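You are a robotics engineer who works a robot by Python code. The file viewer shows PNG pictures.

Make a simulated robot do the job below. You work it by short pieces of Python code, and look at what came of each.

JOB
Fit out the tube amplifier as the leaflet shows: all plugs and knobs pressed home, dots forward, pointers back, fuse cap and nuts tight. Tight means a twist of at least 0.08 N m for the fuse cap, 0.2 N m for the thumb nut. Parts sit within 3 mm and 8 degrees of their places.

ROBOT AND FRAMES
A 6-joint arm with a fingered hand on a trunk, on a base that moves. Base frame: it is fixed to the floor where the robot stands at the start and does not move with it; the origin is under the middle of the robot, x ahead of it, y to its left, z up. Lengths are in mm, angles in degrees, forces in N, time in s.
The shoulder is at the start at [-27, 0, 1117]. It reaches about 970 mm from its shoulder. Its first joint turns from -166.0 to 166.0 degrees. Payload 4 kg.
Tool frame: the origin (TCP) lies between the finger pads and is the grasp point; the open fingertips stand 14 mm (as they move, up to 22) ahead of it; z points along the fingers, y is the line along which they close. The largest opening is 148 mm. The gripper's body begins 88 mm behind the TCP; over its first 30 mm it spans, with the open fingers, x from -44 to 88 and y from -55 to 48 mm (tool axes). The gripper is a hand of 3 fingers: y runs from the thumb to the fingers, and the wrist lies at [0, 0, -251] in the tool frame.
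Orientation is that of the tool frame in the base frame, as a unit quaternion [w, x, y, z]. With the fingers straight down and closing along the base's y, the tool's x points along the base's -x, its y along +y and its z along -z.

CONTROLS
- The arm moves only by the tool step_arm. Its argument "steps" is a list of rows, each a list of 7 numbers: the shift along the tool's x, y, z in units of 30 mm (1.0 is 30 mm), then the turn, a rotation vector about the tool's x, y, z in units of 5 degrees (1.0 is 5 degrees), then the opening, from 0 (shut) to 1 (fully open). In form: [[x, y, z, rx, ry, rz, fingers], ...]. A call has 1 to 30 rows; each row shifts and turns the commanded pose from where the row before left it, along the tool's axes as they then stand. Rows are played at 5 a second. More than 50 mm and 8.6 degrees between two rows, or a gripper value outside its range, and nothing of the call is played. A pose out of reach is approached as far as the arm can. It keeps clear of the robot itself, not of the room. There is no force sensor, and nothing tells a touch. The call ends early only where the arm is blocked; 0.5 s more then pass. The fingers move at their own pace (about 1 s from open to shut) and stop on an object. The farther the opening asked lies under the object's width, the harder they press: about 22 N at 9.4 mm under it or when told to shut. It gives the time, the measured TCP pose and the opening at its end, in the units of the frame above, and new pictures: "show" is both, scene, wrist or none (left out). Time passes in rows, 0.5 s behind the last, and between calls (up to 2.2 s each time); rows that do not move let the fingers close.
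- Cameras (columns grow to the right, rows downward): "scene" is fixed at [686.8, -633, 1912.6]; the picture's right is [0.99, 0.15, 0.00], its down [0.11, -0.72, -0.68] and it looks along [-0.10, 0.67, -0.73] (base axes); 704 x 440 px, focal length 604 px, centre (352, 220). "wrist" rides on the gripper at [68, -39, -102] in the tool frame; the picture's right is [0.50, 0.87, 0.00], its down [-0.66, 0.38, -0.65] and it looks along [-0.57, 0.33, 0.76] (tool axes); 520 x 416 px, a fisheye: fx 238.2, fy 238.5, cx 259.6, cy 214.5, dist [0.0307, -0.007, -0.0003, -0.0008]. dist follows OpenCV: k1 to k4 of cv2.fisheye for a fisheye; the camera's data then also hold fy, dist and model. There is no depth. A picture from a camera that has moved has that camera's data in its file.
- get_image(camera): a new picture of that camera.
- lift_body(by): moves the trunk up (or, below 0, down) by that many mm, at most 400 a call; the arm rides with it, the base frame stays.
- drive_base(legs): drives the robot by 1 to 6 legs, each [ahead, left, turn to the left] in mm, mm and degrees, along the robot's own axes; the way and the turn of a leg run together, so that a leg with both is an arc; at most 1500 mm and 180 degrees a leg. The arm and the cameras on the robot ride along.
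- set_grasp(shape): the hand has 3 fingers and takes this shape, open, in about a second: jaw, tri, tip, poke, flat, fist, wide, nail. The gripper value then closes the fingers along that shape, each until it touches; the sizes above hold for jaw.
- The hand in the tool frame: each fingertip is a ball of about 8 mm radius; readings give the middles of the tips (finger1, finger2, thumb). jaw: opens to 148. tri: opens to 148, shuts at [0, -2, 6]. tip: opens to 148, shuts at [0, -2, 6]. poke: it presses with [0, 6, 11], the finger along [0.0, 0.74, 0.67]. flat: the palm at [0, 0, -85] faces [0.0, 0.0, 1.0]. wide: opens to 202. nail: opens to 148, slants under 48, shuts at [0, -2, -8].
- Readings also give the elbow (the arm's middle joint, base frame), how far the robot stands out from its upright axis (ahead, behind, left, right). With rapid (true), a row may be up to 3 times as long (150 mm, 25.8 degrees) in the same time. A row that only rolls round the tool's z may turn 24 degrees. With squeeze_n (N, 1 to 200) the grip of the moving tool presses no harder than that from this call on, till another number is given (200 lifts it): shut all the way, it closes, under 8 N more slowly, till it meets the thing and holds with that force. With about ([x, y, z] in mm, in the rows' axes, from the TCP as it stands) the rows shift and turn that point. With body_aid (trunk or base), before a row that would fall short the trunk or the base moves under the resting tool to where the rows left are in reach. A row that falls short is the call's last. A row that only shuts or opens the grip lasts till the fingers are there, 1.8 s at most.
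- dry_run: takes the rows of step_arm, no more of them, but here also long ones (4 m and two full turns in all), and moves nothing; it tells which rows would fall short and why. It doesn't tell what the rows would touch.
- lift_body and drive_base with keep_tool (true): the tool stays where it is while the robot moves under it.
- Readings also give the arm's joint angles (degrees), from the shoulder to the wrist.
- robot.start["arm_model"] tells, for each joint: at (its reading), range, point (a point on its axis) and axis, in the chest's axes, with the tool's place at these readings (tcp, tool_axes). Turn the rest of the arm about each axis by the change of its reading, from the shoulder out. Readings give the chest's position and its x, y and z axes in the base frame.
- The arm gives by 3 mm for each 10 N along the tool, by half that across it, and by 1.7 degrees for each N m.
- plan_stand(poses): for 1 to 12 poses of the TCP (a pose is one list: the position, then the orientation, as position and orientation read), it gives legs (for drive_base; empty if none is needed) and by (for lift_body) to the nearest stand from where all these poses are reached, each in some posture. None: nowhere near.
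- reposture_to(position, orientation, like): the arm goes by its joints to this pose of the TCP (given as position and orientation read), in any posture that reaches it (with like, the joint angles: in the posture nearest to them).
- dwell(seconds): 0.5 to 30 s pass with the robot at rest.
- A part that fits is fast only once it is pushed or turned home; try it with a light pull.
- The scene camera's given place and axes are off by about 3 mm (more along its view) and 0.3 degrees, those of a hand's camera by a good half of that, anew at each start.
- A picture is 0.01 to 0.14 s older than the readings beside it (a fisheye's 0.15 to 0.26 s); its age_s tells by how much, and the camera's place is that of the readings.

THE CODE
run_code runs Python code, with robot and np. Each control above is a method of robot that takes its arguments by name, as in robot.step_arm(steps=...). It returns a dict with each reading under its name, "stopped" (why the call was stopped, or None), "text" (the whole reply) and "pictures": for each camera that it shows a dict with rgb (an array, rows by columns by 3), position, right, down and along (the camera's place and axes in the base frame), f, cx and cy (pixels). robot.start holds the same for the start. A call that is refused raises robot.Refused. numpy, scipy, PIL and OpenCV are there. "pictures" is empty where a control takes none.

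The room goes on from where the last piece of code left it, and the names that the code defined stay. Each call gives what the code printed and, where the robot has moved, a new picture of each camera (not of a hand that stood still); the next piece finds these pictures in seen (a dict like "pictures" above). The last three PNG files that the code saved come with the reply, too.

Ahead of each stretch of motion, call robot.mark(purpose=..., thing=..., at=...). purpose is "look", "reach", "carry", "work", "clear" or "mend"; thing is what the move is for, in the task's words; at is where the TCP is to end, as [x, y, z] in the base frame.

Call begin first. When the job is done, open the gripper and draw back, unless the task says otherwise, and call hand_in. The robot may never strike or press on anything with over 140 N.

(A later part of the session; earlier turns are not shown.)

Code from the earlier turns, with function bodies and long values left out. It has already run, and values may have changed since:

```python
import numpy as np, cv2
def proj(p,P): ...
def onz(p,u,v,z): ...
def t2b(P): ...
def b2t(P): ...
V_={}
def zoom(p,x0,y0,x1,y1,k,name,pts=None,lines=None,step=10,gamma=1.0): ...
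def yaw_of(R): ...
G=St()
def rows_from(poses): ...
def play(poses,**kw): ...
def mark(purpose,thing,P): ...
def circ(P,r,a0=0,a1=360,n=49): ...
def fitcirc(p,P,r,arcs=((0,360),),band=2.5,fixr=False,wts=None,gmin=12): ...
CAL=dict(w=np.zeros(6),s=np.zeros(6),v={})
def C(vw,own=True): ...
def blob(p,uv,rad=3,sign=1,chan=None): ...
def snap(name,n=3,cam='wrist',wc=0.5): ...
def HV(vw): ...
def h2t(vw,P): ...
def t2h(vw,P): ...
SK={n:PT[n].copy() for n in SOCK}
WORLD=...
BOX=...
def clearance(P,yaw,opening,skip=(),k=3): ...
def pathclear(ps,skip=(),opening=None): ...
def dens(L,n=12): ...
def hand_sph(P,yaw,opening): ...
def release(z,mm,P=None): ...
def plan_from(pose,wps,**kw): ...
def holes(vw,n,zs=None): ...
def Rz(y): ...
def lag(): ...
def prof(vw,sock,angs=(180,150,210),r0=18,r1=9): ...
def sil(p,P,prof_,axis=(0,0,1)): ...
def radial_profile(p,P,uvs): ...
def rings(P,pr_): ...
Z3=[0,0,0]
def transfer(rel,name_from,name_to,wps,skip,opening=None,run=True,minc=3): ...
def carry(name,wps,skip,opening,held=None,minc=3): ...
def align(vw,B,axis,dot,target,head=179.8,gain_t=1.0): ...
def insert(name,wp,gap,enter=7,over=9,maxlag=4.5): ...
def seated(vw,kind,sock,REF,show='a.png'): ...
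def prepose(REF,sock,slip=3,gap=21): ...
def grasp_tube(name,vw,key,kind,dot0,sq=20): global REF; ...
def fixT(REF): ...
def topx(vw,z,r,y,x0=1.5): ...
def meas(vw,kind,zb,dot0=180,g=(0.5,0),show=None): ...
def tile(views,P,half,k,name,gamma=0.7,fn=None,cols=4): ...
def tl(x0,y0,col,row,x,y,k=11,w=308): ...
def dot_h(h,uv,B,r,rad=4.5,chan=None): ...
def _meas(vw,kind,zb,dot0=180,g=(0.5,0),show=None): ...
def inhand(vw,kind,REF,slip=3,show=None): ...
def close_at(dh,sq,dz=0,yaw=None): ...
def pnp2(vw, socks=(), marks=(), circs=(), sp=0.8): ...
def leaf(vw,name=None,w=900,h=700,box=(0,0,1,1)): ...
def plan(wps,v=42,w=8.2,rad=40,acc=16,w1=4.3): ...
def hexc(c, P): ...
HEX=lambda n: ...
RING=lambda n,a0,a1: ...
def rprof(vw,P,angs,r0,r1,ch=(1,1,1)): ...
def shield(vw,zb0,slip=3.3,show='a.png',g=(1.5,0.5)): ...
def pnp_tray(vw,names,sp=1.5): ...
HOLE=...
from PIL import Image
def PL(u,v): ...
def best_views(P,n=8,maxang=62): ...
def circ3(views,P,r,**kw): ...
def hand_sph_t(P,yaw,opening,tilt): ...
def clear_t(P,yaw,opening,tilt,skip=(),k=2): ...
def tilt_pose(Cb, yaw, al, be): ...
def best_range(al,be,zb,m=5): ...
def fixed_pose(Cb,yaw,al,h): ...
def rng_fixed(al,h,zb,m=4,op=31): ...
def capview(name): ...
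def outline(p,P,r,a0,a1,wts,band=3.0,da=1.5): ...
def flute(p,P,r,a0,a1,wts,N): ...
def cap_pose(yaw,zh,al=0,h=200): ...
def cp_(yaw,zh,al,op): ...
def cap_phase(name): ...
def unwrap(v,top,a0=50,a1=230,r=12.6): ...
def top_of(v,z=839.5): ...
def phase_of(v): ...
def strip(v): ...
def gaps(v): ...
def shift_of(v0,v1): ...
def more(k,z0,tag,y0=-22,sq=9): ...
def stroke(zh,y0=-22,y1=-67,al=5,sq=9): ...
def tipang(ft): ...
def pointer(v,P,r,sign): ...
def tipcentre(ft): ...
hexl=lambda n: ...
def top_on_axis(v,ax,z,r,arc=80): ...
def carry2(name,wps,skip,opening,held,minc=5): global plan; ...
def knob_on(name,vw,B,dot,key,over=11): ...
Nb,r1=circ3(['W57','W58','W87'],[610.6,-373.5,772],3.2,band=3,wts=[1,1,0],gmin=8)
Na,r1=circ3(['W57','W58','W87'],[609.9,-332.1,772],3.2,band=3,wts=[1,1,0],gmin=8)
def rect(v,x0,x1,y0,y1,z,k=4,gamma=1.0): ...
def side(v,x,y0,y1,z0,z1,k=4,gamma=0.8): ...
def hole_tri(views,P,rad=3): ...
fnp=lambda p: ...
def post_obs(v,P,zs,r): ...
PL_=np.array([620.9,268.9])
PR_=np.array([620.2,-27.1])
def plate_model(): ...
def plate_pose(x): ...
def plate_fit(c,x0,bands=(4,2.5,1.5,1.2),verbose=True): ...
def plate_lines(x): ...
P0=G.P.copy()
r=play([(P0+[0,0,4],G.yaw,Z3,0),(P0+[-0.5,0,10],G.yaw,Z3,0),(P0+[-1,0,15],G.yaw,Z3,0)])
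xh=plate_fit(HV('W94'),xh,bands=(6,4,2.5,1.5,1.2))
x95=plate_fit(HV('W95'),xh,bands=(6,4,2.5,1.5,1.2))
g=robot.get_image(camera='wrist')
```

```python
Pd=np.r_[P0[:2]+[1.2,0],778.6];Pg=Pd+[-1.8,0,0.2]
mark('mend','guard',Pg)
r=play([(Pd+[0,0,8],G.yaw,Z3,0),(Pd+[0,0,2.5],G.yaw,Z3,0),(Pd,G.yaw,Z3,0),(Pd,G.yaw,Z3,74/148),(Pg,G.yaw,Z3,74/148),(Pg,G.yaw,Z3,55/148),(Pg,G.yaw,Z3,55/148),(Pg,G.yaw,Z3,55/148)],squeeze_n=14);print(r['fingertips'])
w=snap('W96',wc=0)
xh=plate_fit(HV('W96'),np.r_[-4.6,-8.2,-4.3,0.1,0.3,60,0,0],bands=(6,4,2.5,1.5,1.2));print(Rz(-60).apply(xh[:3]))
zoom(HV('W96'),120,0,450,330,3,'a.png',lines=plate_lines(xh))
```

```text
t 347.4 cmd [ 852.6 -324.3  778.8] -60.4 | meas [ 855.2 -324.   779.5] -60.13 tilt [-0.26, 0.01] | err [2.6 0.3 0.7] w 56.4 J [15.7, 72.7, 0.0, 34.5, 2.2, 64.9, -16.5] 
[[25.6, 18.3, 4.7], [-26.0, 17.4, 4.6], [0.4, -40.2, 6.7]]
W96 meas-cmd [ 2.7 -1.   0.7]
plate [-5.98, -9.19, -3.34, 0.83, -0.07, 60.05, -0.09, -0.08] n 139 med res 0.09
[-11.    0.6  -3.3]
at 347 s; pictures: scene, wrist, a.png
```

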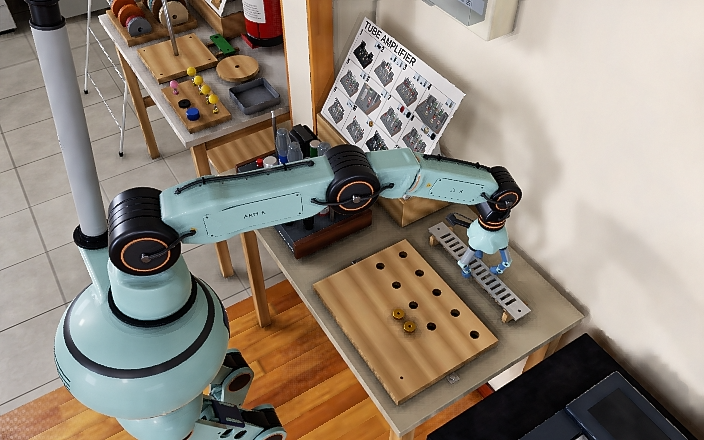

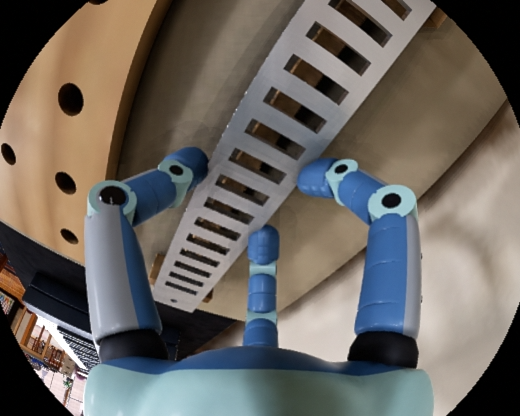

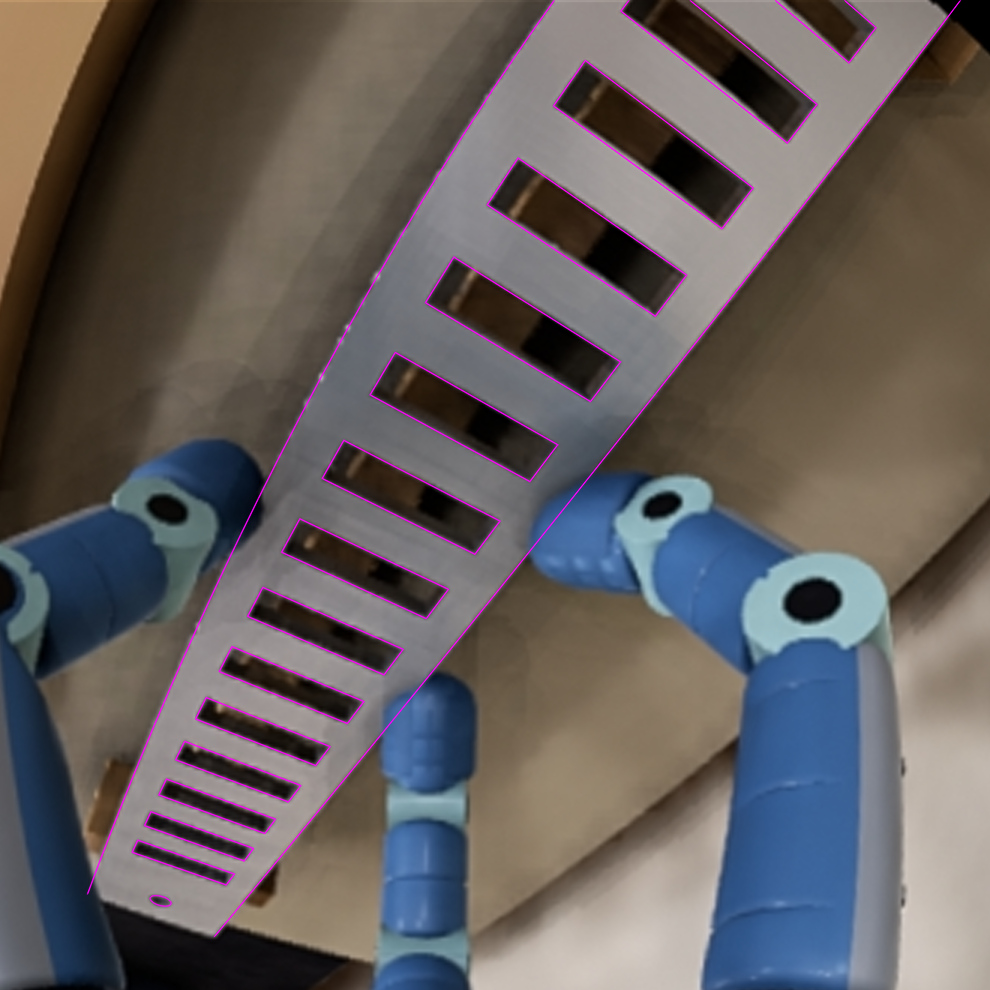

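```python
mark('carry','guard',[631,121,965])
P0=G.P.copy();op=G.open
r=play([(P0+[0,0,5],G.yaw,Z3,op),(P0+[-1,0,13],G.yaw,Z3,op),(P0+[-3,0,21],G.yaw,Z3,op),(P0+[-4,0,25],G.yaw,Z3,op)]);print(r['fingertips'])
w=snap('W97',wc=0)
xh=plate_fit(HV('W97'),xh,bands=(6,4,2.5,1.5,1.2));print(Rz(-60).apply(xh[:3]))
Image.fromarray(np.hstack([zoom(HV(v),140,110,360,300,3.6,None) for v in ('W96','W97')])).save('a.png')
```

```text
t 348.6 cmd [ 848.6 -324.3  803.8] -60.4 | meas [ 850.5 -326.6  803.9] -60.13 tilt [-0.21, -0.09] | err [ 1.9 -2.3  0.1] w 57.0 J [15.9, 68.4, 0.0, 39.5, 2.3, 64.2, -16.8] 
[[28.5, 17.5, 5.6], [-28.8, 18.1, 5.6], [0.4, -40.2, 6.7]]
W97 meas-cmd [ 2.2 -2.8  0.4]
plate [-6.06, -9.47, -4.3, -0.15, 0.35, 59.92, -0.07, -0.1] n 140 med res 0.09
[-11.2   0.5  -4.3]
at 349 s; pictures: scene, wrist, a.png
```

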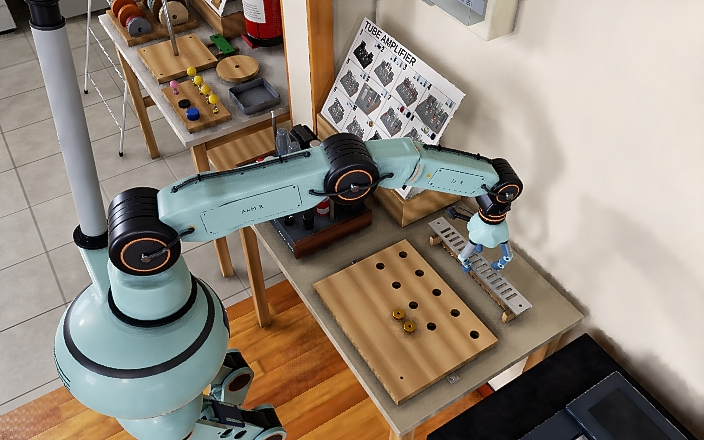

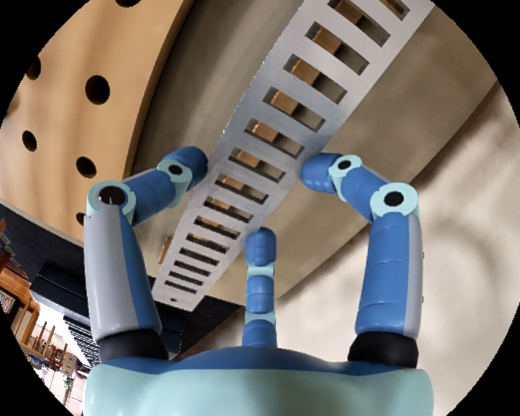

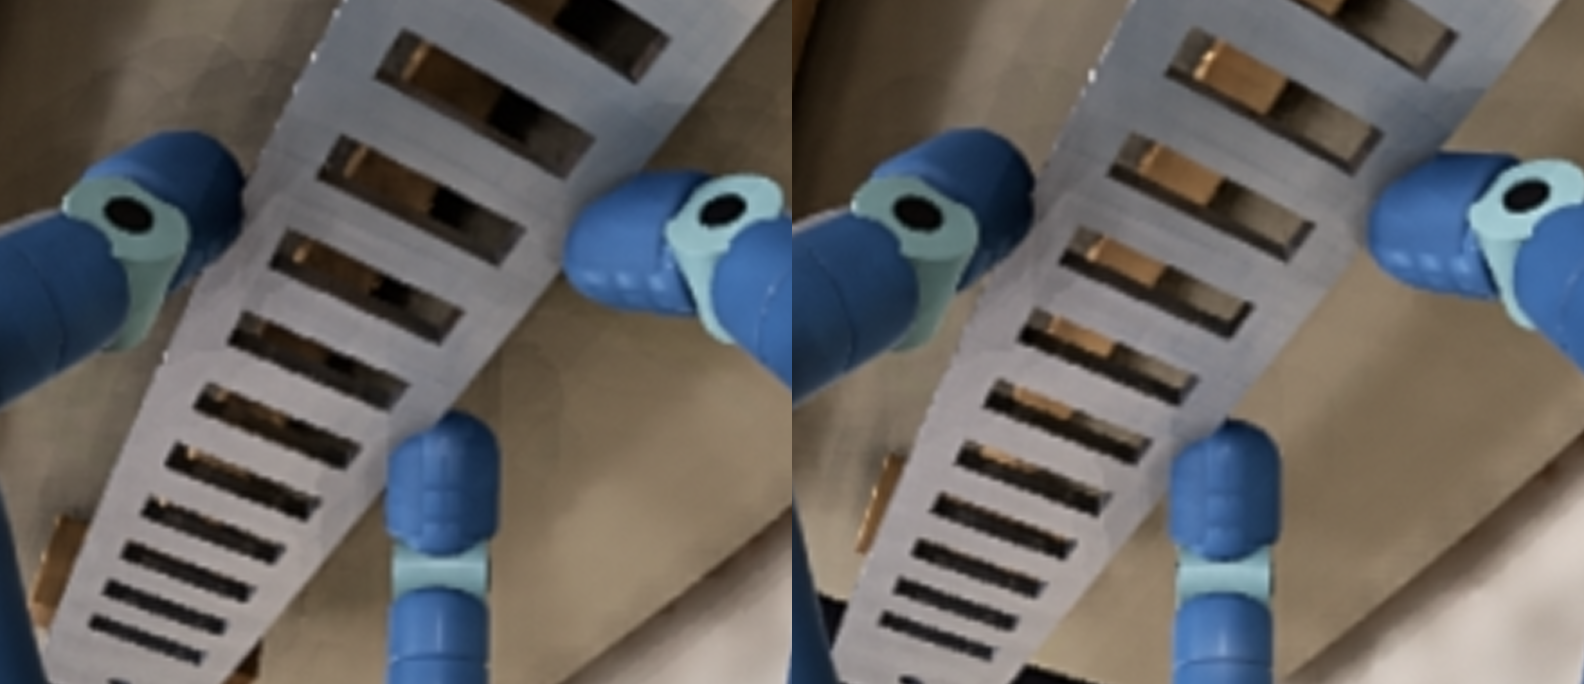

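```python
T=np.array([631.0,122.3,962.5])
wps=[dict(P=[815,-322,860],v=26,rad=40),dict(P=[665,-270,982],v=36,rad=70),dict(P=[632,40,982],v=36,rad=60),dict(P=[*T[:2],978],v=22,rad=12),dict(P=T,yaw=-60.3,v=7)]
ps=plan(wps,acc=9);ps=ps+[ps[-1]]*2
for p in ps: print(np.round(p[0]),end=' ')
print(len(ps),pathclear(ps,('guard',),66))
print(robot.dry_run(steps=rows_from(ps))['text'][:200])
```

```text
[ 845. -324.  810.] [ 836. -323.  824.] [ 823. -322.  845.] [ 804. -318.  867.] [ 779. -310.  889.] [ 753. -301.  910.] [ 727. -291.  932.] [ 701. -281.  953.] [ 678. -260.  970.] [ 664. -230.  980.] [ 657. -198.  982.] [ 654. -167.  982.] [ 651. -138.  982.] [ 648. -108.  982.] [645. -79. 982.] [642. -49. 982.] [638. -20. 982.] [636.   9. 982.] [633.  35. 982.] [632.  59. 981.] [631.  82. 980.] [631. 103. 979.] [631. 119. 976.] [631. 122. 968.] [631. 122. 962.] [631. 122. 962.] [631. 122. 962.] 27 (25.8, 'postR', [639.0, -30.0, 982.0])
every row is in reach
fingertips at the last pose, as now bent (base frame): [[393.0, 539.0, 958.0], [430.0, 496.0, 957.0], [367.0, 480.0, 957.0]]
at 349 s; pictures: scene, wrist
```

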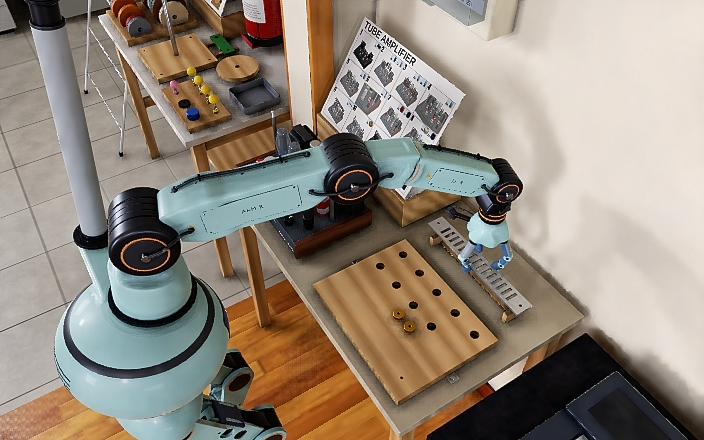

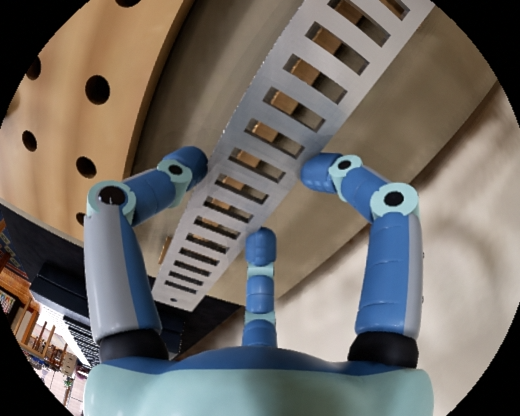

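```python
mark('carry','guard',T);r=play(ps);print(r['fingertips'])
w=snap('W98');V_['S98']=snap('S98',cam='scene',n=5)
xh=plate_fit(HV('W98'),xh,bands=(6,4,2.5,1.5,1.2));print(Rz(-60).apply(xh[:3]))
zoom(C('W98'),120,0,450,330,3,'a.png',lines=[h2t('W98',l) for l in plate_lines(xh)])
zoom(C('S98'),245,75,375,205,8,'b.png',lines=[np.array([[*P,932],[*P,949]]) for P in (PL_,PR_)])
```

```text
t 354.1 cmd [631.  122.3 962.5] -60.3 | meas [632.1 121.  962.5] -60.13 tilt [-0.05, 0.1] | err [ 1.1 -1.3 -0. ] w 58.0 J [-30.1, 25.6, 0.0, 98.4, -5.2, 49.3, 33.3] 
[[27.8, 17.1, 5.0], [-29.5, 16.4, 4.5], [0.4, -40.2, 6.7]]
W98 meas-cmd [ 0.1 -1.7  1.2]
plate [-6.12, -9.59, -4.45, -0.34, -0.09, 59.92, -0.11, -0.08] n 137 med res 0.1
[-11.4   0.5  -4.4]
at 354 s; pictures: scene, wrist, a.png, b.png
```

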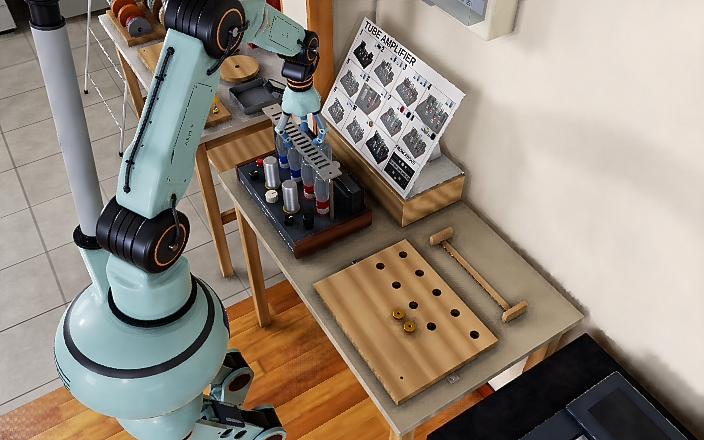

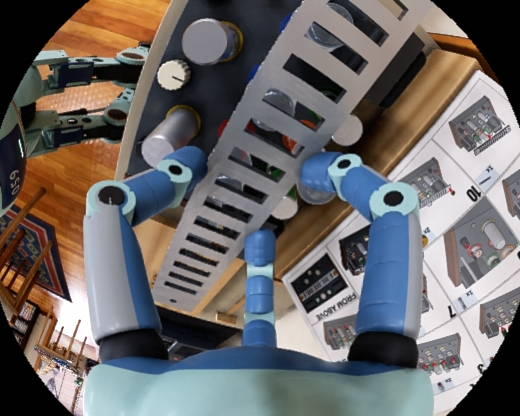

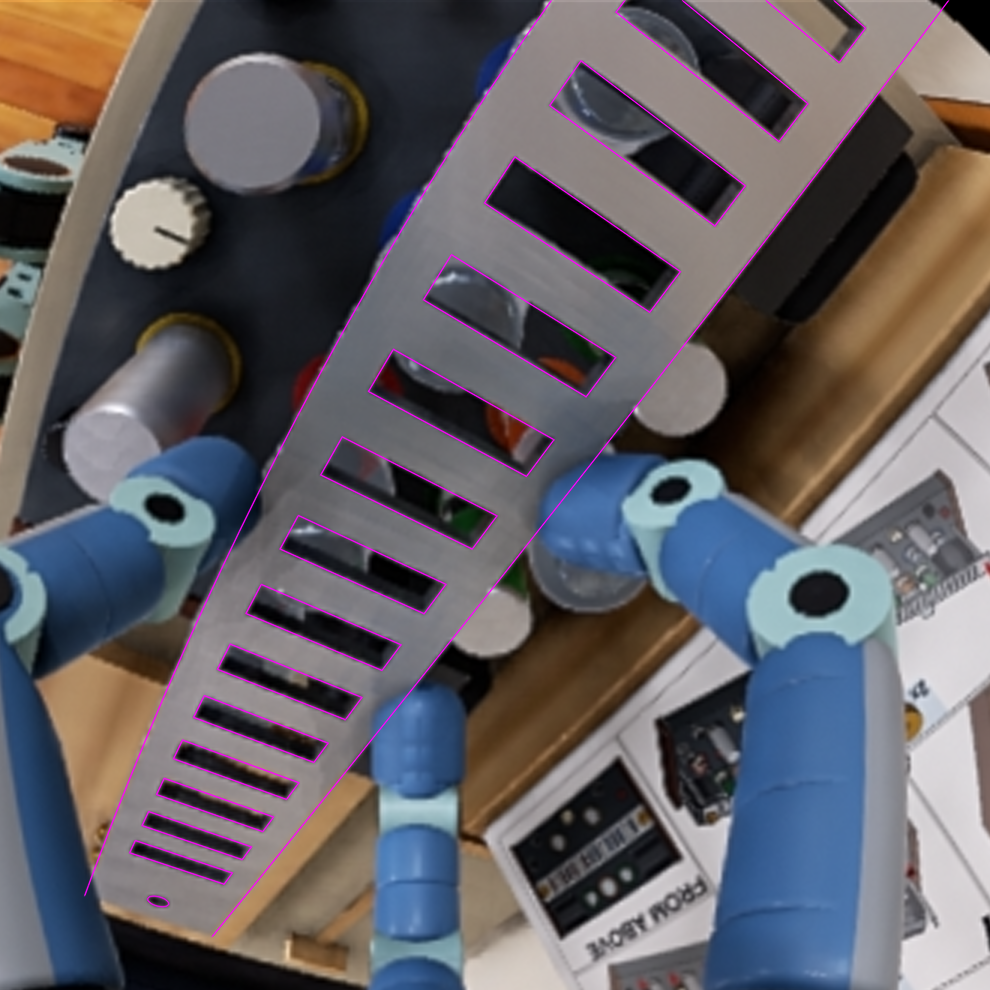

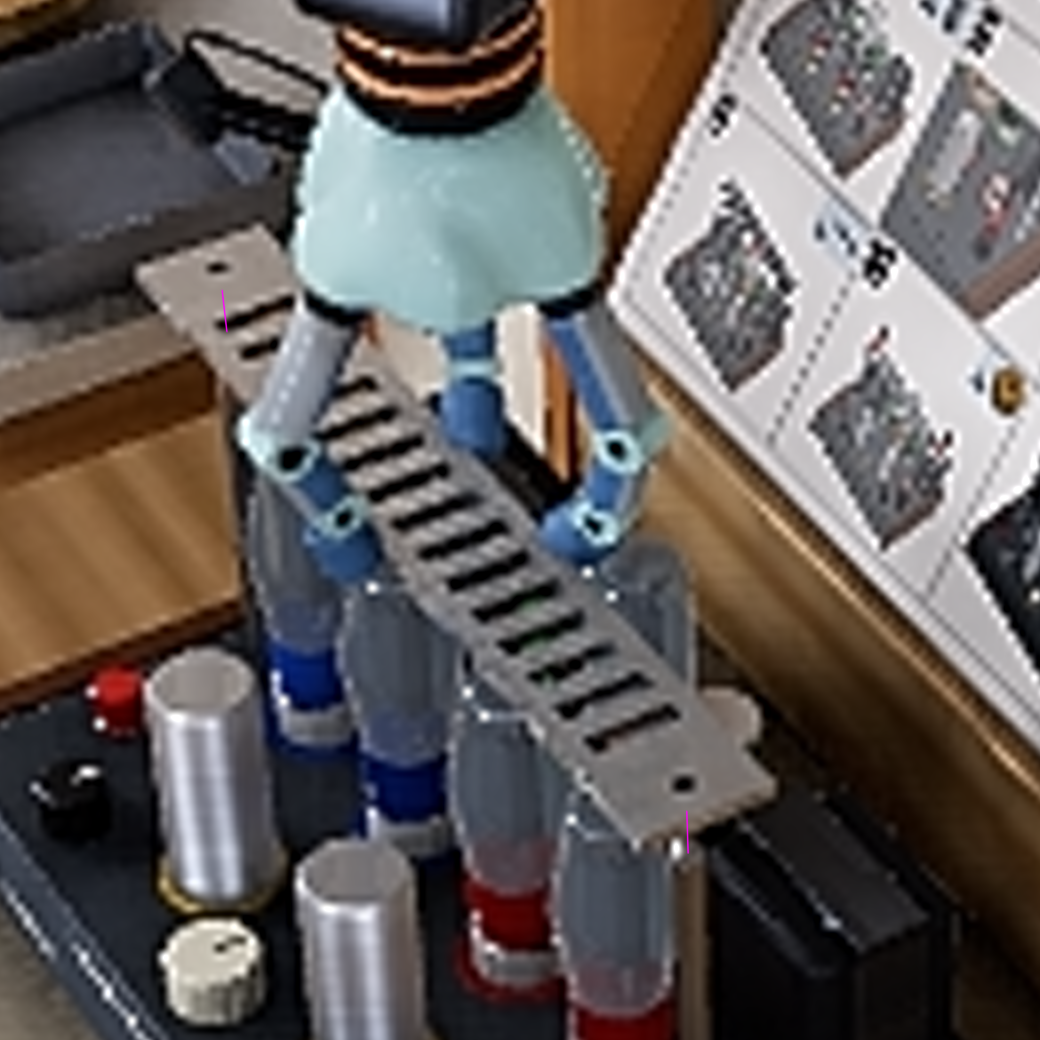

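```python
KM2=(np.array([527.4,121.1,814.8]),15.3,dict(arcs=((130,370),),band=3,wts=[-1,-1,-1],gmin=10,fixr=True))
SHA=(np.array([556.4,173.5,878.0]),17.6,dict(arcs=((90,270),),band=3,wts=[-1,-1,-1],gmin=8,fixr=False))
pnp2('W98',circs=[KM2,RING('sYL',-60,60),RING('sYR',20,150)],sp=1.0)
c=C('W98');R,t=plate_pose(xh)
def holes_t(v,x,dz=0):
    R,t=plate_pose(x);return [h2t(v,R.apply([0,s*148,dz])+t) for s in(1,-1)]
hL_,hR_=holes_t('W98',xh);print('wrist: holes',hL_,hR_,'minus posts',hL_[:2]-PL_,hR_[:2]-PR_)
print('yaw readings',yaw_of(V_['W98']['R']),G.ym,CAL['v']['W98'])
print('shield top',fitcirc(c,*SHA[:2],**SHA[2]))
# scene camera: holes now, stud tips in earlier pictures
cs=C('S98')
for h,P in ((hL_,PL_),(hR_,PR_)):
    uv=blob(cs,proj(cs,t2b(h)),2.5,-1);print('scene hole',b2t(onz(cs,*uv,h[2]-0.3)),uv-proj(cs,t2b(h)))
for P in (PL_,PR_):
    print([ (v,np.round(proj(C(v),t2b([*P,949])),1).tolist()) for v in ('S89',)])
svs=[k for k in V_ if k[0]=='S'];print(svs)
a=tile(svs[-12:],np.r_[PL_,942],9,12,None,cols=6,gamma=0.8,fn=[np.array([[*PL_,949],[*PL_,956]])])
b=tile(svs[-12:],np.r_[PR_,942],9,12,None,cols=6,gamma=0.8,fn=[np.array([[*PR_,949],[*PR_,956]])])
Image.fromarray(np.vstack([a,b])).save('a.png')
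```

```text
pnp W98 res px [0.18, 0.15, 0.13] hand [631.9 121.5 962.1] -cmd [ 0.9 -0.8 -0.4]
wrist: holes [621.2 270.  957. ] [619.9 -26.  958.4] minus posts [0.3 1.1] [-0.3  1.1]
yaw readings -60.21621980616518 -60.13015216316499 [ 0.6  0.4 -0.9  0.  -0.   0. ]
shield top (array([557.5, 173.6, 878. ]), np.float64(18.0467675910566), 0.08191120785690803, 30)
scene hole [620.8 270.8 956.7] [-0.2 -0. ]
scene hole [620.4 -25.4 958.1] [ 0.1 -0.1]
[('S89', [272.8, 111.3])]
[('S89', [330.9, 176.4])]
['S1', 'S2', 'S0', 'S5', 'S6', 'S7', 'S8', 'S10', 'S14', 'S20', 'S33', 'S38', 'S48', 'S50', 'S51', 'S52', 'S55', 'S67', 'S89', 'S98']
at 354 s; pictures: a.png
```

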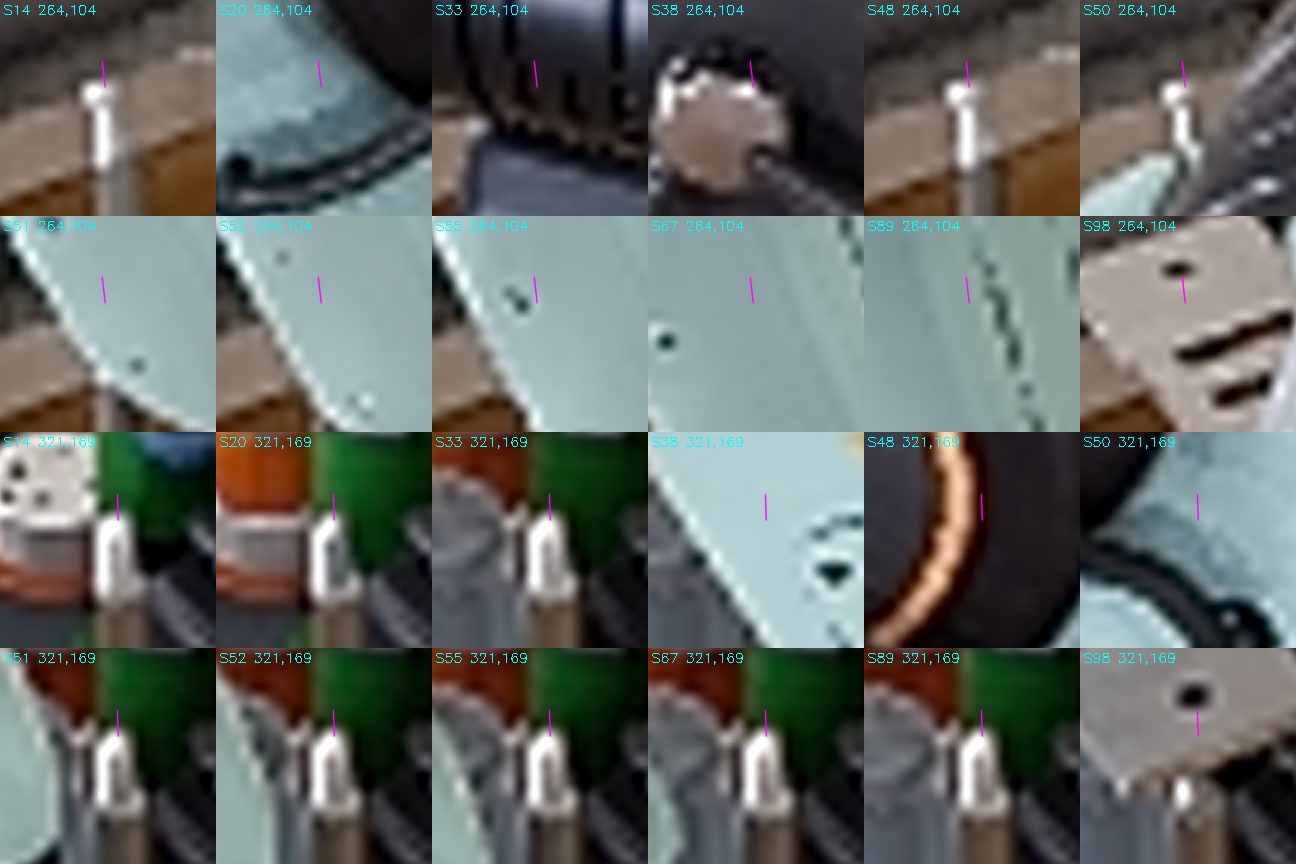

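```python
def topfit(v,P,r,half=80):
    c=C(v);o=b2t(c['position']);h=np.degrees(np.arctan2(P[1]-o[1],P[0]-o[0]))
    return fitcirc(c,P,r,arcs=((h-half,h+half),),band=4,gmin=8,fixr=True)
for v in ('W59','W60','W61','W98','W88'): print('shA',v,topfit(v,np.array([556.4,173.5,877.6]),17.8))
for v in ('W63','W65','W78','W98'): print('shB',v,topfit(v,np.array([556.3,69.1,877.6]),17.8,60))
c=C('W98')
tp=[circ([556.4,173.5,878],17.8),circ([556.3,69.1,878],17.8),circ([688.7,70.6,878.8],14.6),circ([688.8,120.7,900],19),circ([621,223.6,910],14),circ([620.6,157.2,910],14),circ([620.5,84.9,910],14),circ(KM2[0],15.3),circ([*SK['sYL'][:2],795.3],22.25),circ([*SK['sYR'][:2],795.3],22.25)]
zoom(c,130,0,380,230,5.5,'a.png',gamma=0.8,lines=tp)
```

```text
shA W59 (array([554.6, 173.6, 877.6]), 17.8, 0.3138973603813342, 25)
shA W60 (array([554.5, 173.7, 877.6]), 17.8, 0.20822140175957346, 15)
shA W61 (array([555.4, 173.1, 877.6]), 17.8, 0.19955483121206433, 16)
shA W98 (array([557.1, 173.5, 877.6]), 17.8, 0.09141461549785487, 27)
shA W88 (array([555.6, 171.5, 877.6]), 17.8, 0.19226615436683053, 27)
shB W63 (array([554.5,  67.7, 877.6]), 17.8, 0.40628517890404153, 20)
shB W65 (array([555.2,  68.4, 877.6]), 17.8, 0.2709556905324476, 20)
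shB W78 (array([555.5,  68.9, 877.6]), 17.8, 0.22251528595362519, 20)
shB W98 (array([557.2,  69.8, 877.6]), 17.8, 0.12058063095894563, 19)
at 354 s; pictures: a.png
```

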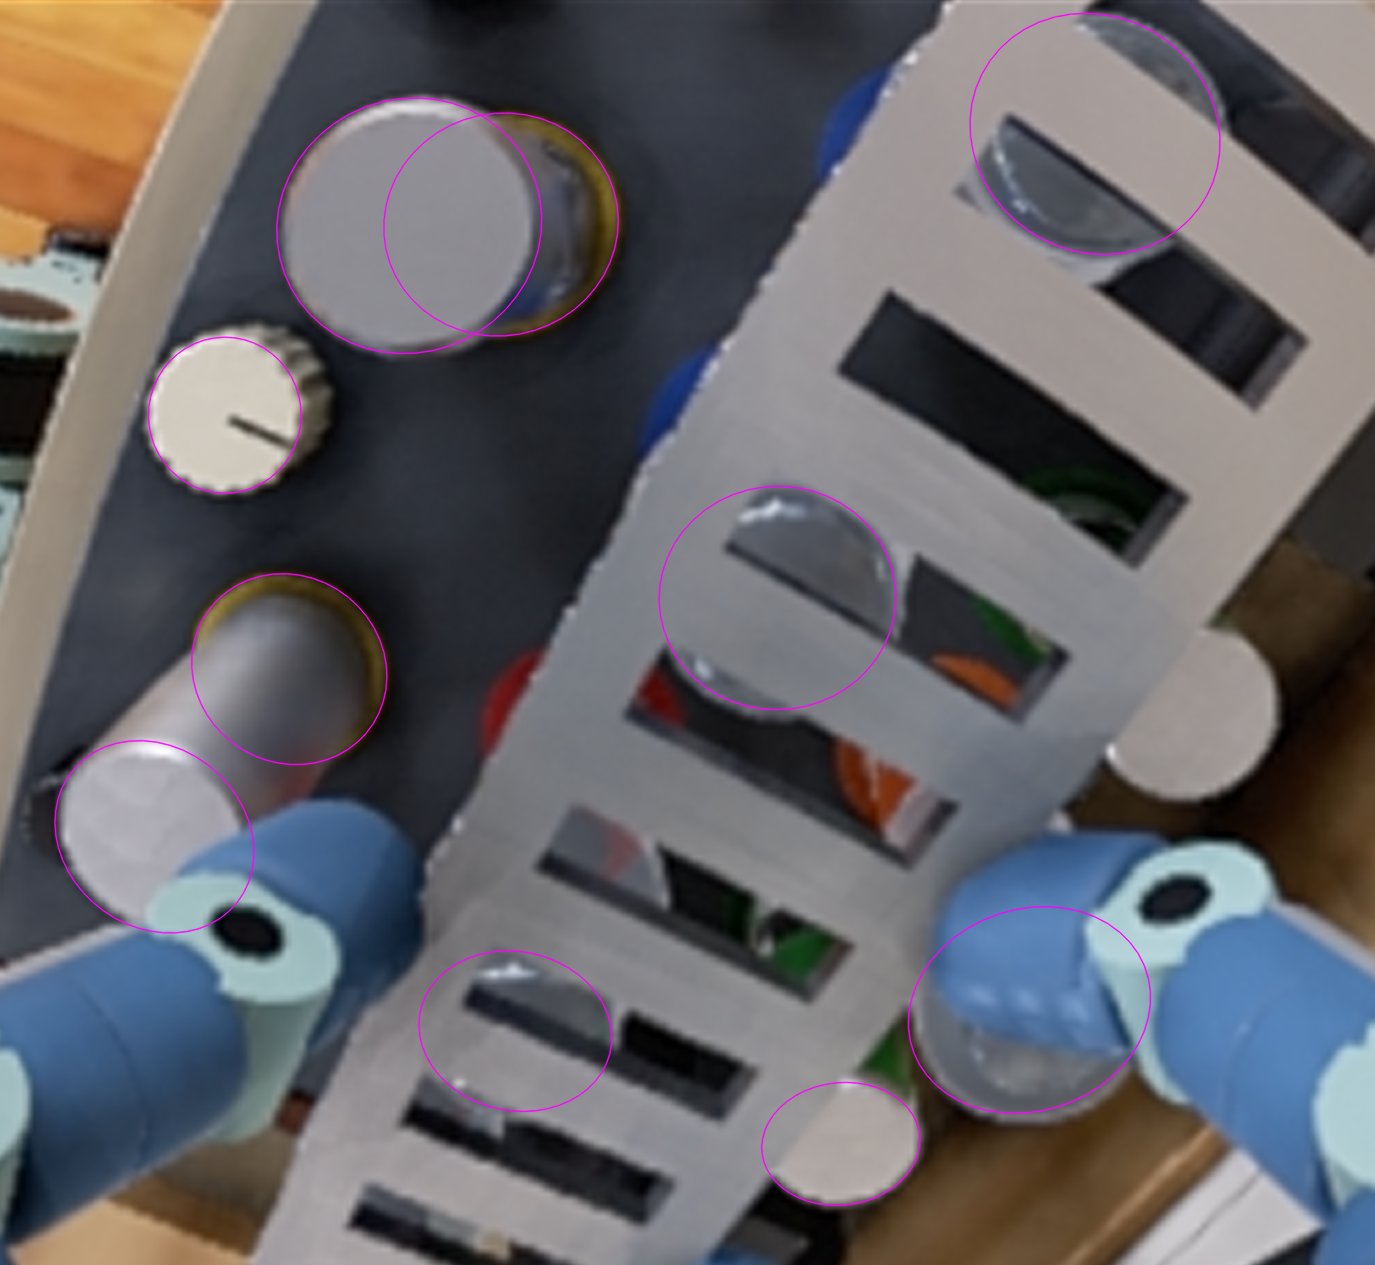

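```python
z0=G.P[2];P1=G.P+[-0.1,-1.2,-1.5]
mark('carry','guard',[*P1[:2],z0-22])
tl=np.radians([0.25,0.15,0])
ps=[(P1,-60.35,tl,op),(P1-[0,0,2],-60.35,tl,op),(P1-[0,0,4.5],-60.35,tl,op),(P1-[0,0,7],-60.35,tl,op),(P1-[0,0,7.5],-60.35,tl,op)]
r=play(ps);print(r['fingertips'])
w=snap('W99',wc=0)
x99=plate_fit(HV('W99'),xh,bands=(6,4,2.5,1.5,1.2));print(Rz(-60).apply(x99[:3]))
pnp2('W99',circs=[KM2,RING('sYL',-60,60),RING('sYR',20,150)],sp=1.0);print(holes_t('W99',x99))
V_['S99']=snap('S99',cam='scene',n=5)
a=zoom(C('S99'),255,95,295,130,14,None);b=zoom(C('S99'),312,158,352,193,14,None);d=zoom(HV('W99'),150,280,200,323.75,11.2,None)
Image.fromarray(np.hstack([a,b,d[:490]])).save('a.png')
```

```text
t 355.5 cmd [630.9 121.1 953.5] -60.4 | meas [632.6 120.3 953.6] -60.13 tilt [-0.05, 0.1] | err [ 1.7 -0.8  0.1] w 58.0 J [-29.8, 26.3, 0.0, 98.9, -5.3, 48.0, 33.1] 
[[27.8, 17.1, 5.0], [-29.5, 16.4, 4.5], [0.4, -40.2, 6.7]]
W99 meas-cmd [ 1.  -1.8  0.1]
plate [-6.16, -9.58, -4.48, -0.21, -0.06, 59.92, -0.1, -0.09] n 140 med res 0.11
[-11.4   0.5  -4.5]
pnp W99 res px [0.17, 0.15, 0.12] hand [632.2 119.9 953.1] -cmd [ 1.3 -1.2 -0.4]
[array([621.5, 268.4, 948.2]), array([620.3, -27.6, 948.9])]
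Traceback (most recent call last):
  File "code173", line 12, in <module>
    Image.fromarray(np.hstack([a,b,d[:490]])).save('a.png')
                    ~~~~~~~~~^^^^^^^^^^^^^^^
ValueError: all the input array dimensions except for the concatenation axis must match exactly, but along dimension 0, the array at index 0 has size 490 and the array at index 2 has size 489
at 356 s; pictures: scene, wrist
```

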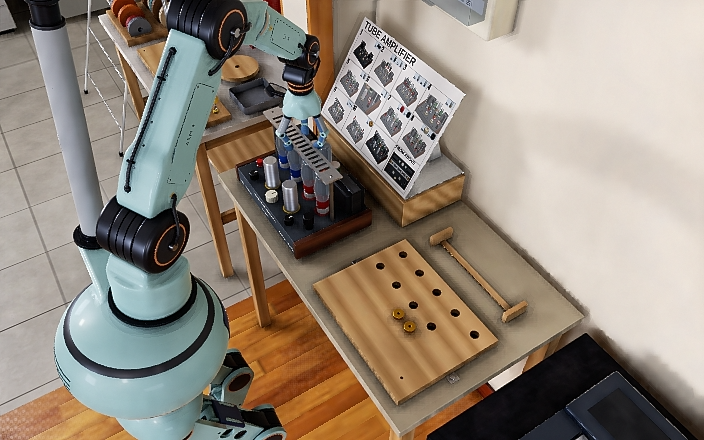

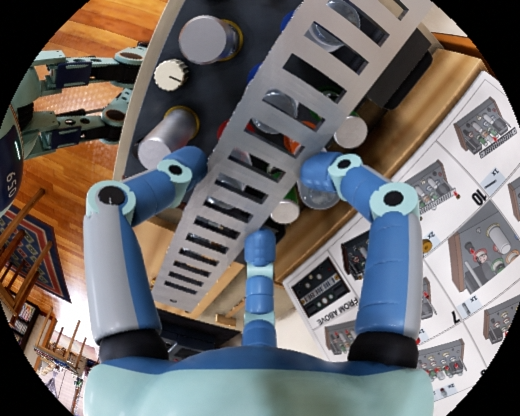

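```python
P1=G.P+[-0.3,0.3,0]
mark('carry','guard',P1-[0,0,13])
ps=[(P1-[0,0,d_],G.yaw,tl,op) for d_ in (3.5,7.5,11,13,13)]
r=play(ps);print(r['fingertips'])
w=snap('W100',wc=0)
x100=plate_fit(HV('W100'),x99,bands=(6,4,2.5,1.5,1.2));print(Rz(-60).apply(x100[:3]))
pnp2('W100',circs=[KM2,RING('sYL',-60,60),RING('sYR',20,150)],sp=1.0);print(holes_t('W100',x100))
V_['S100']=snap('S100',cam='scene',n=5)
a=zoom(C('S100'),255,95,295,135,12,None);b=zoom(C('S100'),312,160,352,200,12,None);d=zoom(HV('W100'),150,280,198,328,10,None)
Image.fromarray(np.hstack([a,b,d])).save('a.png')
```

```text
t 356.6 cmd [630.6 121.4 940.5] -60.4 | meas [631.8 120.9 942.1] -60.13 tilt [0.1, 0.05] | err [ 1.2 -0.5  1.6] w 58.0 J [-29.8, 27.5, 0.0, 99.2, -5.3, 46.5, 33.2] 
[[27.8, 17.1, 5.0], [-29.5, 16.4, 4.5], [0.4, -40.2, 6.7]]
W100 meas-cmd [ 0.9 -1.3  1.6]
plate [-6.1, -9.62, -4.37, 0.03, 0.1, 59.95, -0.1, -0.11] n 138 med res 0.12
[-11.4   0.5  -4.4]
pnp W100 res px [0.25, 0.09, 0.1] hand [632.6 120.  941.2] -cmd [ 2.  -1.4  0.7]
[array([621.7, 268.5, 937.5]), array([620.7, -27.5, 936.3])]
at 357 s; pictures: scene, wrist, a.png
```

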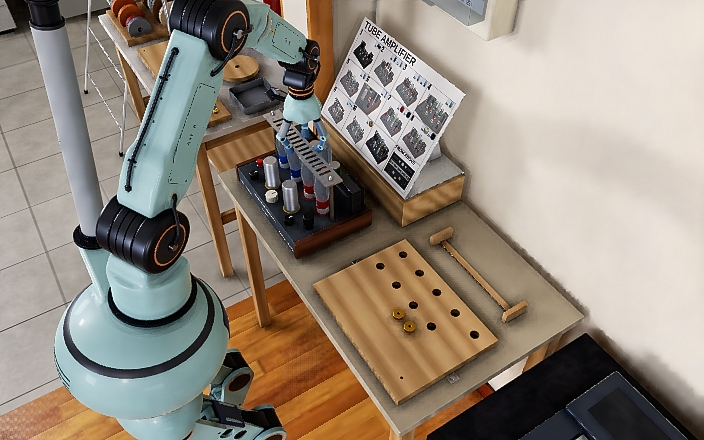

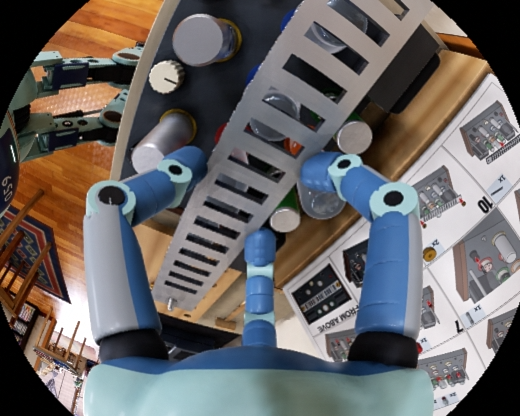

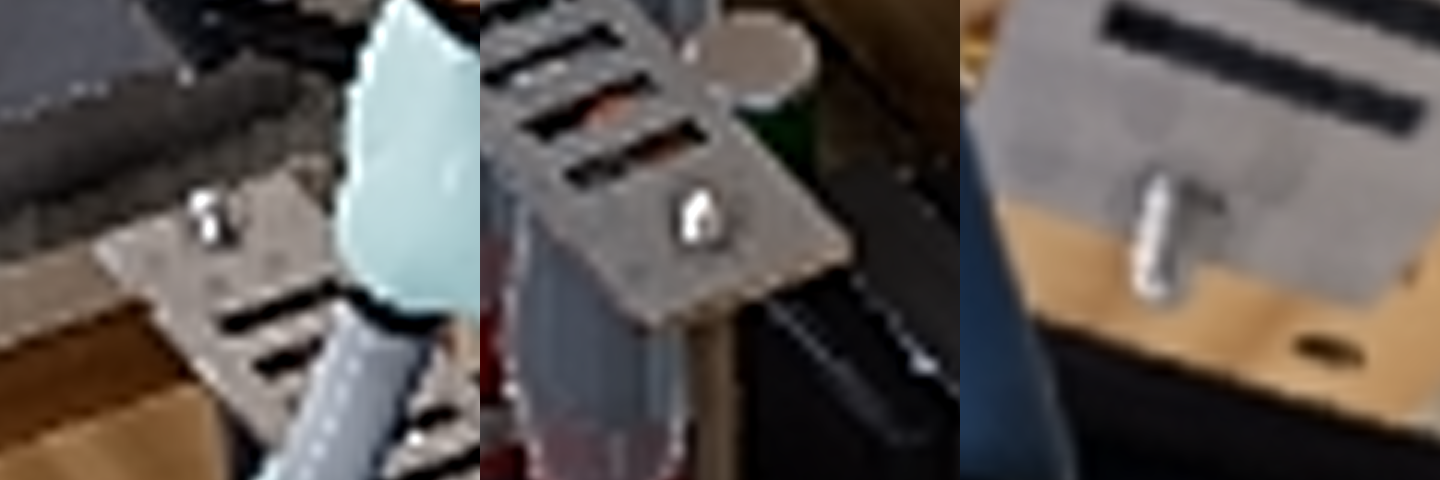

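```python
BOX['guard']=([597,-41,931],[644,283,937]);BOX['rests']=([810,-470,735],[880,-180,770])
WORLD['nutA']=('nut',np.array([610.2,-332,757.4]));WORLD['nutB']=('nut',np.array([611.1,-373.2,757.4]))
rel=[(G.P+[0,0,0.7],G.yaw,G.tilt,82/148),(G.P+[0,0,1.5],G.yaw,G.tilt,82/148)]
tgt=np.array([610.2-1.5,-332+1.8,777])+Rz(74).apply([0,-0.7,0])
wps=[dict(P=[630.6,121,980],tilt=Z3,rad=18),dict(P=[615,-95,985],yaw=-5,open=50,rad=60),dict(P=[609,-290,905],yaw=55,open=38,rad=50),dict(P=[*tgt[:2],835],yaw=74,rad=30),dict(P=[*tgt[:2],803],v=20),dict(P=tgt,v=10)]
ps=plan_from(rel[-1],wps);ps=ps+[ps[-1]]
for p in ps: print(np.round(p[0]),round(p[1]),round(p[3]*148),clearance(p[0],p[1],p[3]*148,('tray','nutA'),1))
sv=(G.P,G.yaw,G.tilt,G.open);print(robot.dry_run(steps=rows_from(rel+ps)[:30])['text'][:200])
```

```text
[631. 121. 955.] -60 82 [(9.3, 'guard')]
[630. 111. 979.] -58 81 [(29.9, 'guard')]
[628.  81. 981.] -50 76 [(30.9, 'guard')]
[626.  51. 982.] -42 72 [(31.6, 'guard')]
[623.  20. 982.] -34 67 [(32.3, 'guard')]
[621. -11. 983.] -27 62 [(33.0, 'guard')]
[619. -41. 984.] -19 58 [(28.1, 'postR')]
[617. -71. 982.] -11 54 [(24.2, 'postR')]
[615. -99. 978.] -3 51 [(37.9, 'guard')]
[ 614. -126.  971.] 5 48 [(57.3, 'guard')]
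[ 613. -152.  961.] 13 46 [(78.1, 'guard')]
[ 612. -178.  951.] 21 45 [(103.7, 'guard')]
[ 612. -204.  940.] 28 43 [(132.2, 'guard')]
[ 611. -229.  930.] 36 42 [(149.0, 'guard')]
[ 610. -254.  919.] 44 40 [(154.6, 'nutB')]
[ 610. -278.  905.] 52 39 [(132.3, 'nutB')]
[ 609. -299.  885.] 60 38 [(107.4, 'nutB')]
[ 609. -317.  858.] 68 38 [(77.3, 'nutB')]
[ 609. -329.  830.] 73 38 [(47.5, 'nutB')]
[ 609. -330.  810.] 74 38 [(28.6, 'nutB')]
[ 609. -330.  796.] 74 38 [(16.5, 'nutB')]
[ 609. -330.  786.] 74 38 [(9.6, 'nutB')]
[ 609. -330.  777.] 74 38 [(6.9, 'nutB')]
[ 609. -330.  777.] 74 38 [(6.9, 'nutB')]
every row is in reach
fingertips at the last pose, as now bent (base frame): [[660.0, 125.0, 772.0], [665.0, 182.0, 772.0], [719.0, 148.0, 771.0]]
at 357 s; pictures: scene, wrist
```

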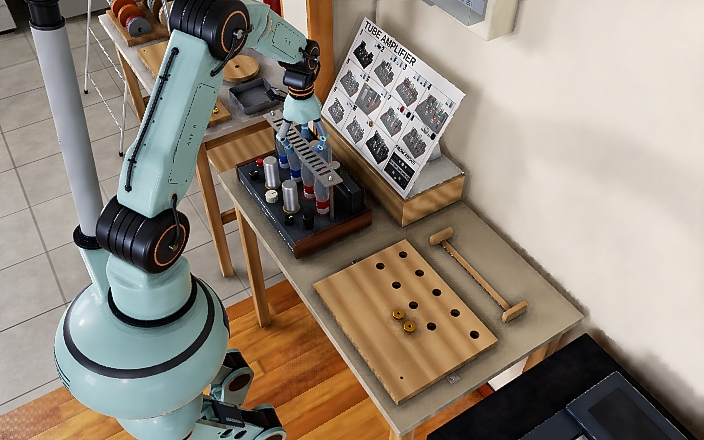

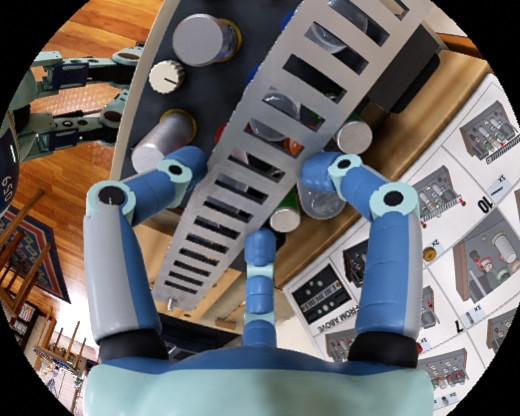

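```python
mark('clear','guard',rel[-1][0]);play(rel)
w=snap('W101',wc=0.3)
x101=plate_fit(HV('W101'),x100-np.r_[0,0,1,0,0,0,0,0],bands=(6,4,2.5,1.5,1.2))
pnp2('W101',circs=[KM2,RING('sYL',-60,60),RING('sYR',20,150)],sp=1.0);print(holes_t('W101',x101))
mark('reach','thumb nut',tgt);play(ps)
w=snap('W102');c=C('W102')
print({k:np.round(proj(c,t2b(v))).tolist() for k,v in HOLE.items()})
```

```text
t 357.8 cmd [630.6 121.4 942. ] -60.4 | meas [631.6 120.9 942.2] -60.13 tilt [0.01, 0.26] | err [ 1.  -0.5  0.2] w 82.5 J [-29.8, 27.4, 0.0, 99.3, -5.4, 46.6, 33.2] 
W101 meas-cmd [ 0.7 -1.4  0.2]
plate [-6.18, -9.6, -3.26, 0.36, -0.1, 59.92, -0.1, -0.12] n 138 med res 0.12
pnp W101 res px [0.32, 0.09, 0.14] hand [632.5 120.  940. ] -cmd [ 1.9 -1.4 -2. ]
[array([621.7, 268.5, 937.2]), array([620.5, -27.5, 936.3])]
t 362.9 cmd [ 609.4 -330.4  777. ] 74.0 | meas [ 614.4 -331.9  776.8] 74.12 tilt [-0.11, -0.0] | err [ 5.  -1.5 -0.2] w 37.1 J [24.3, 42.3, 0.0, 107.4, 8.4, 23.2, -166.1] 
W102 meas-cmd [ 4.  -1.7  0.5]
{'f0': [253.0, 304.0], 'f1': [230.0, 267.0], 'f2': [195.0, 208.0], 'f3': [146.0, 116.0], 'f4': [99.0, 7.0], 'b0': [197.0, 309.0], 'b1': [165.0, 277.0], 'b2': [122.0, 227.0], 'b3': [72.0, 155.0], 'b4': [27.0, 72.0]}
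at 363 s; pictures: scene, wrist
```

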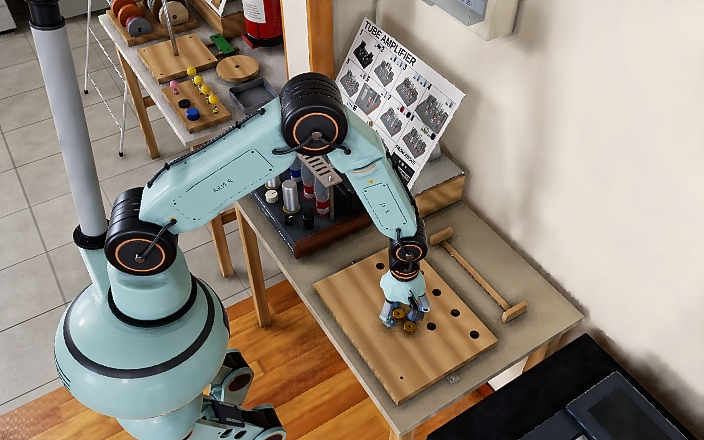

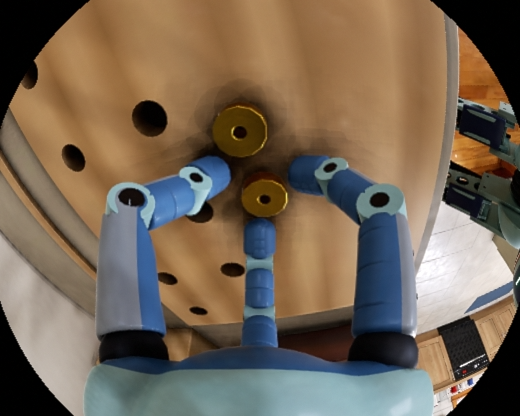

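```python
pnp2('W102',circs=[(HOLE[n],10.5,dict(band=5,wts=[1,1,1])) for n in ('f3','b3','f1')]+[(Nb,3.2,dict(band=5,wts=[1,1,0],gmin=8))],sp=1.5)
c=C('W102')
Q,rr,res,n=fitcirc(c,Na,3.2,band=3,wts=[1,1,0],gmin=8);print(Q,rr,t2h('W102',Q),t2h('W102',Na))
zoom(c,205,95,305,235,7,'a.png',gamma=0.8,lines=[circ(Na,3.2),circ(Na,13),circ([*Na[:2],757.4],13),circ(Nb,13)])
```

```text
pnp W102 res px [0.12, 0.12, 0.2, 0.25] hand [ 612.8 -333.3  775.7] -cmd [ 3.4 -2.9 -1.3]
[ 610.  -331.6  771.2] 3.1511841945101424 [ 0.9  3.1 -4.5] [ 0.5  2.8 -4.5]
at 363 s; pictures: a.png
```

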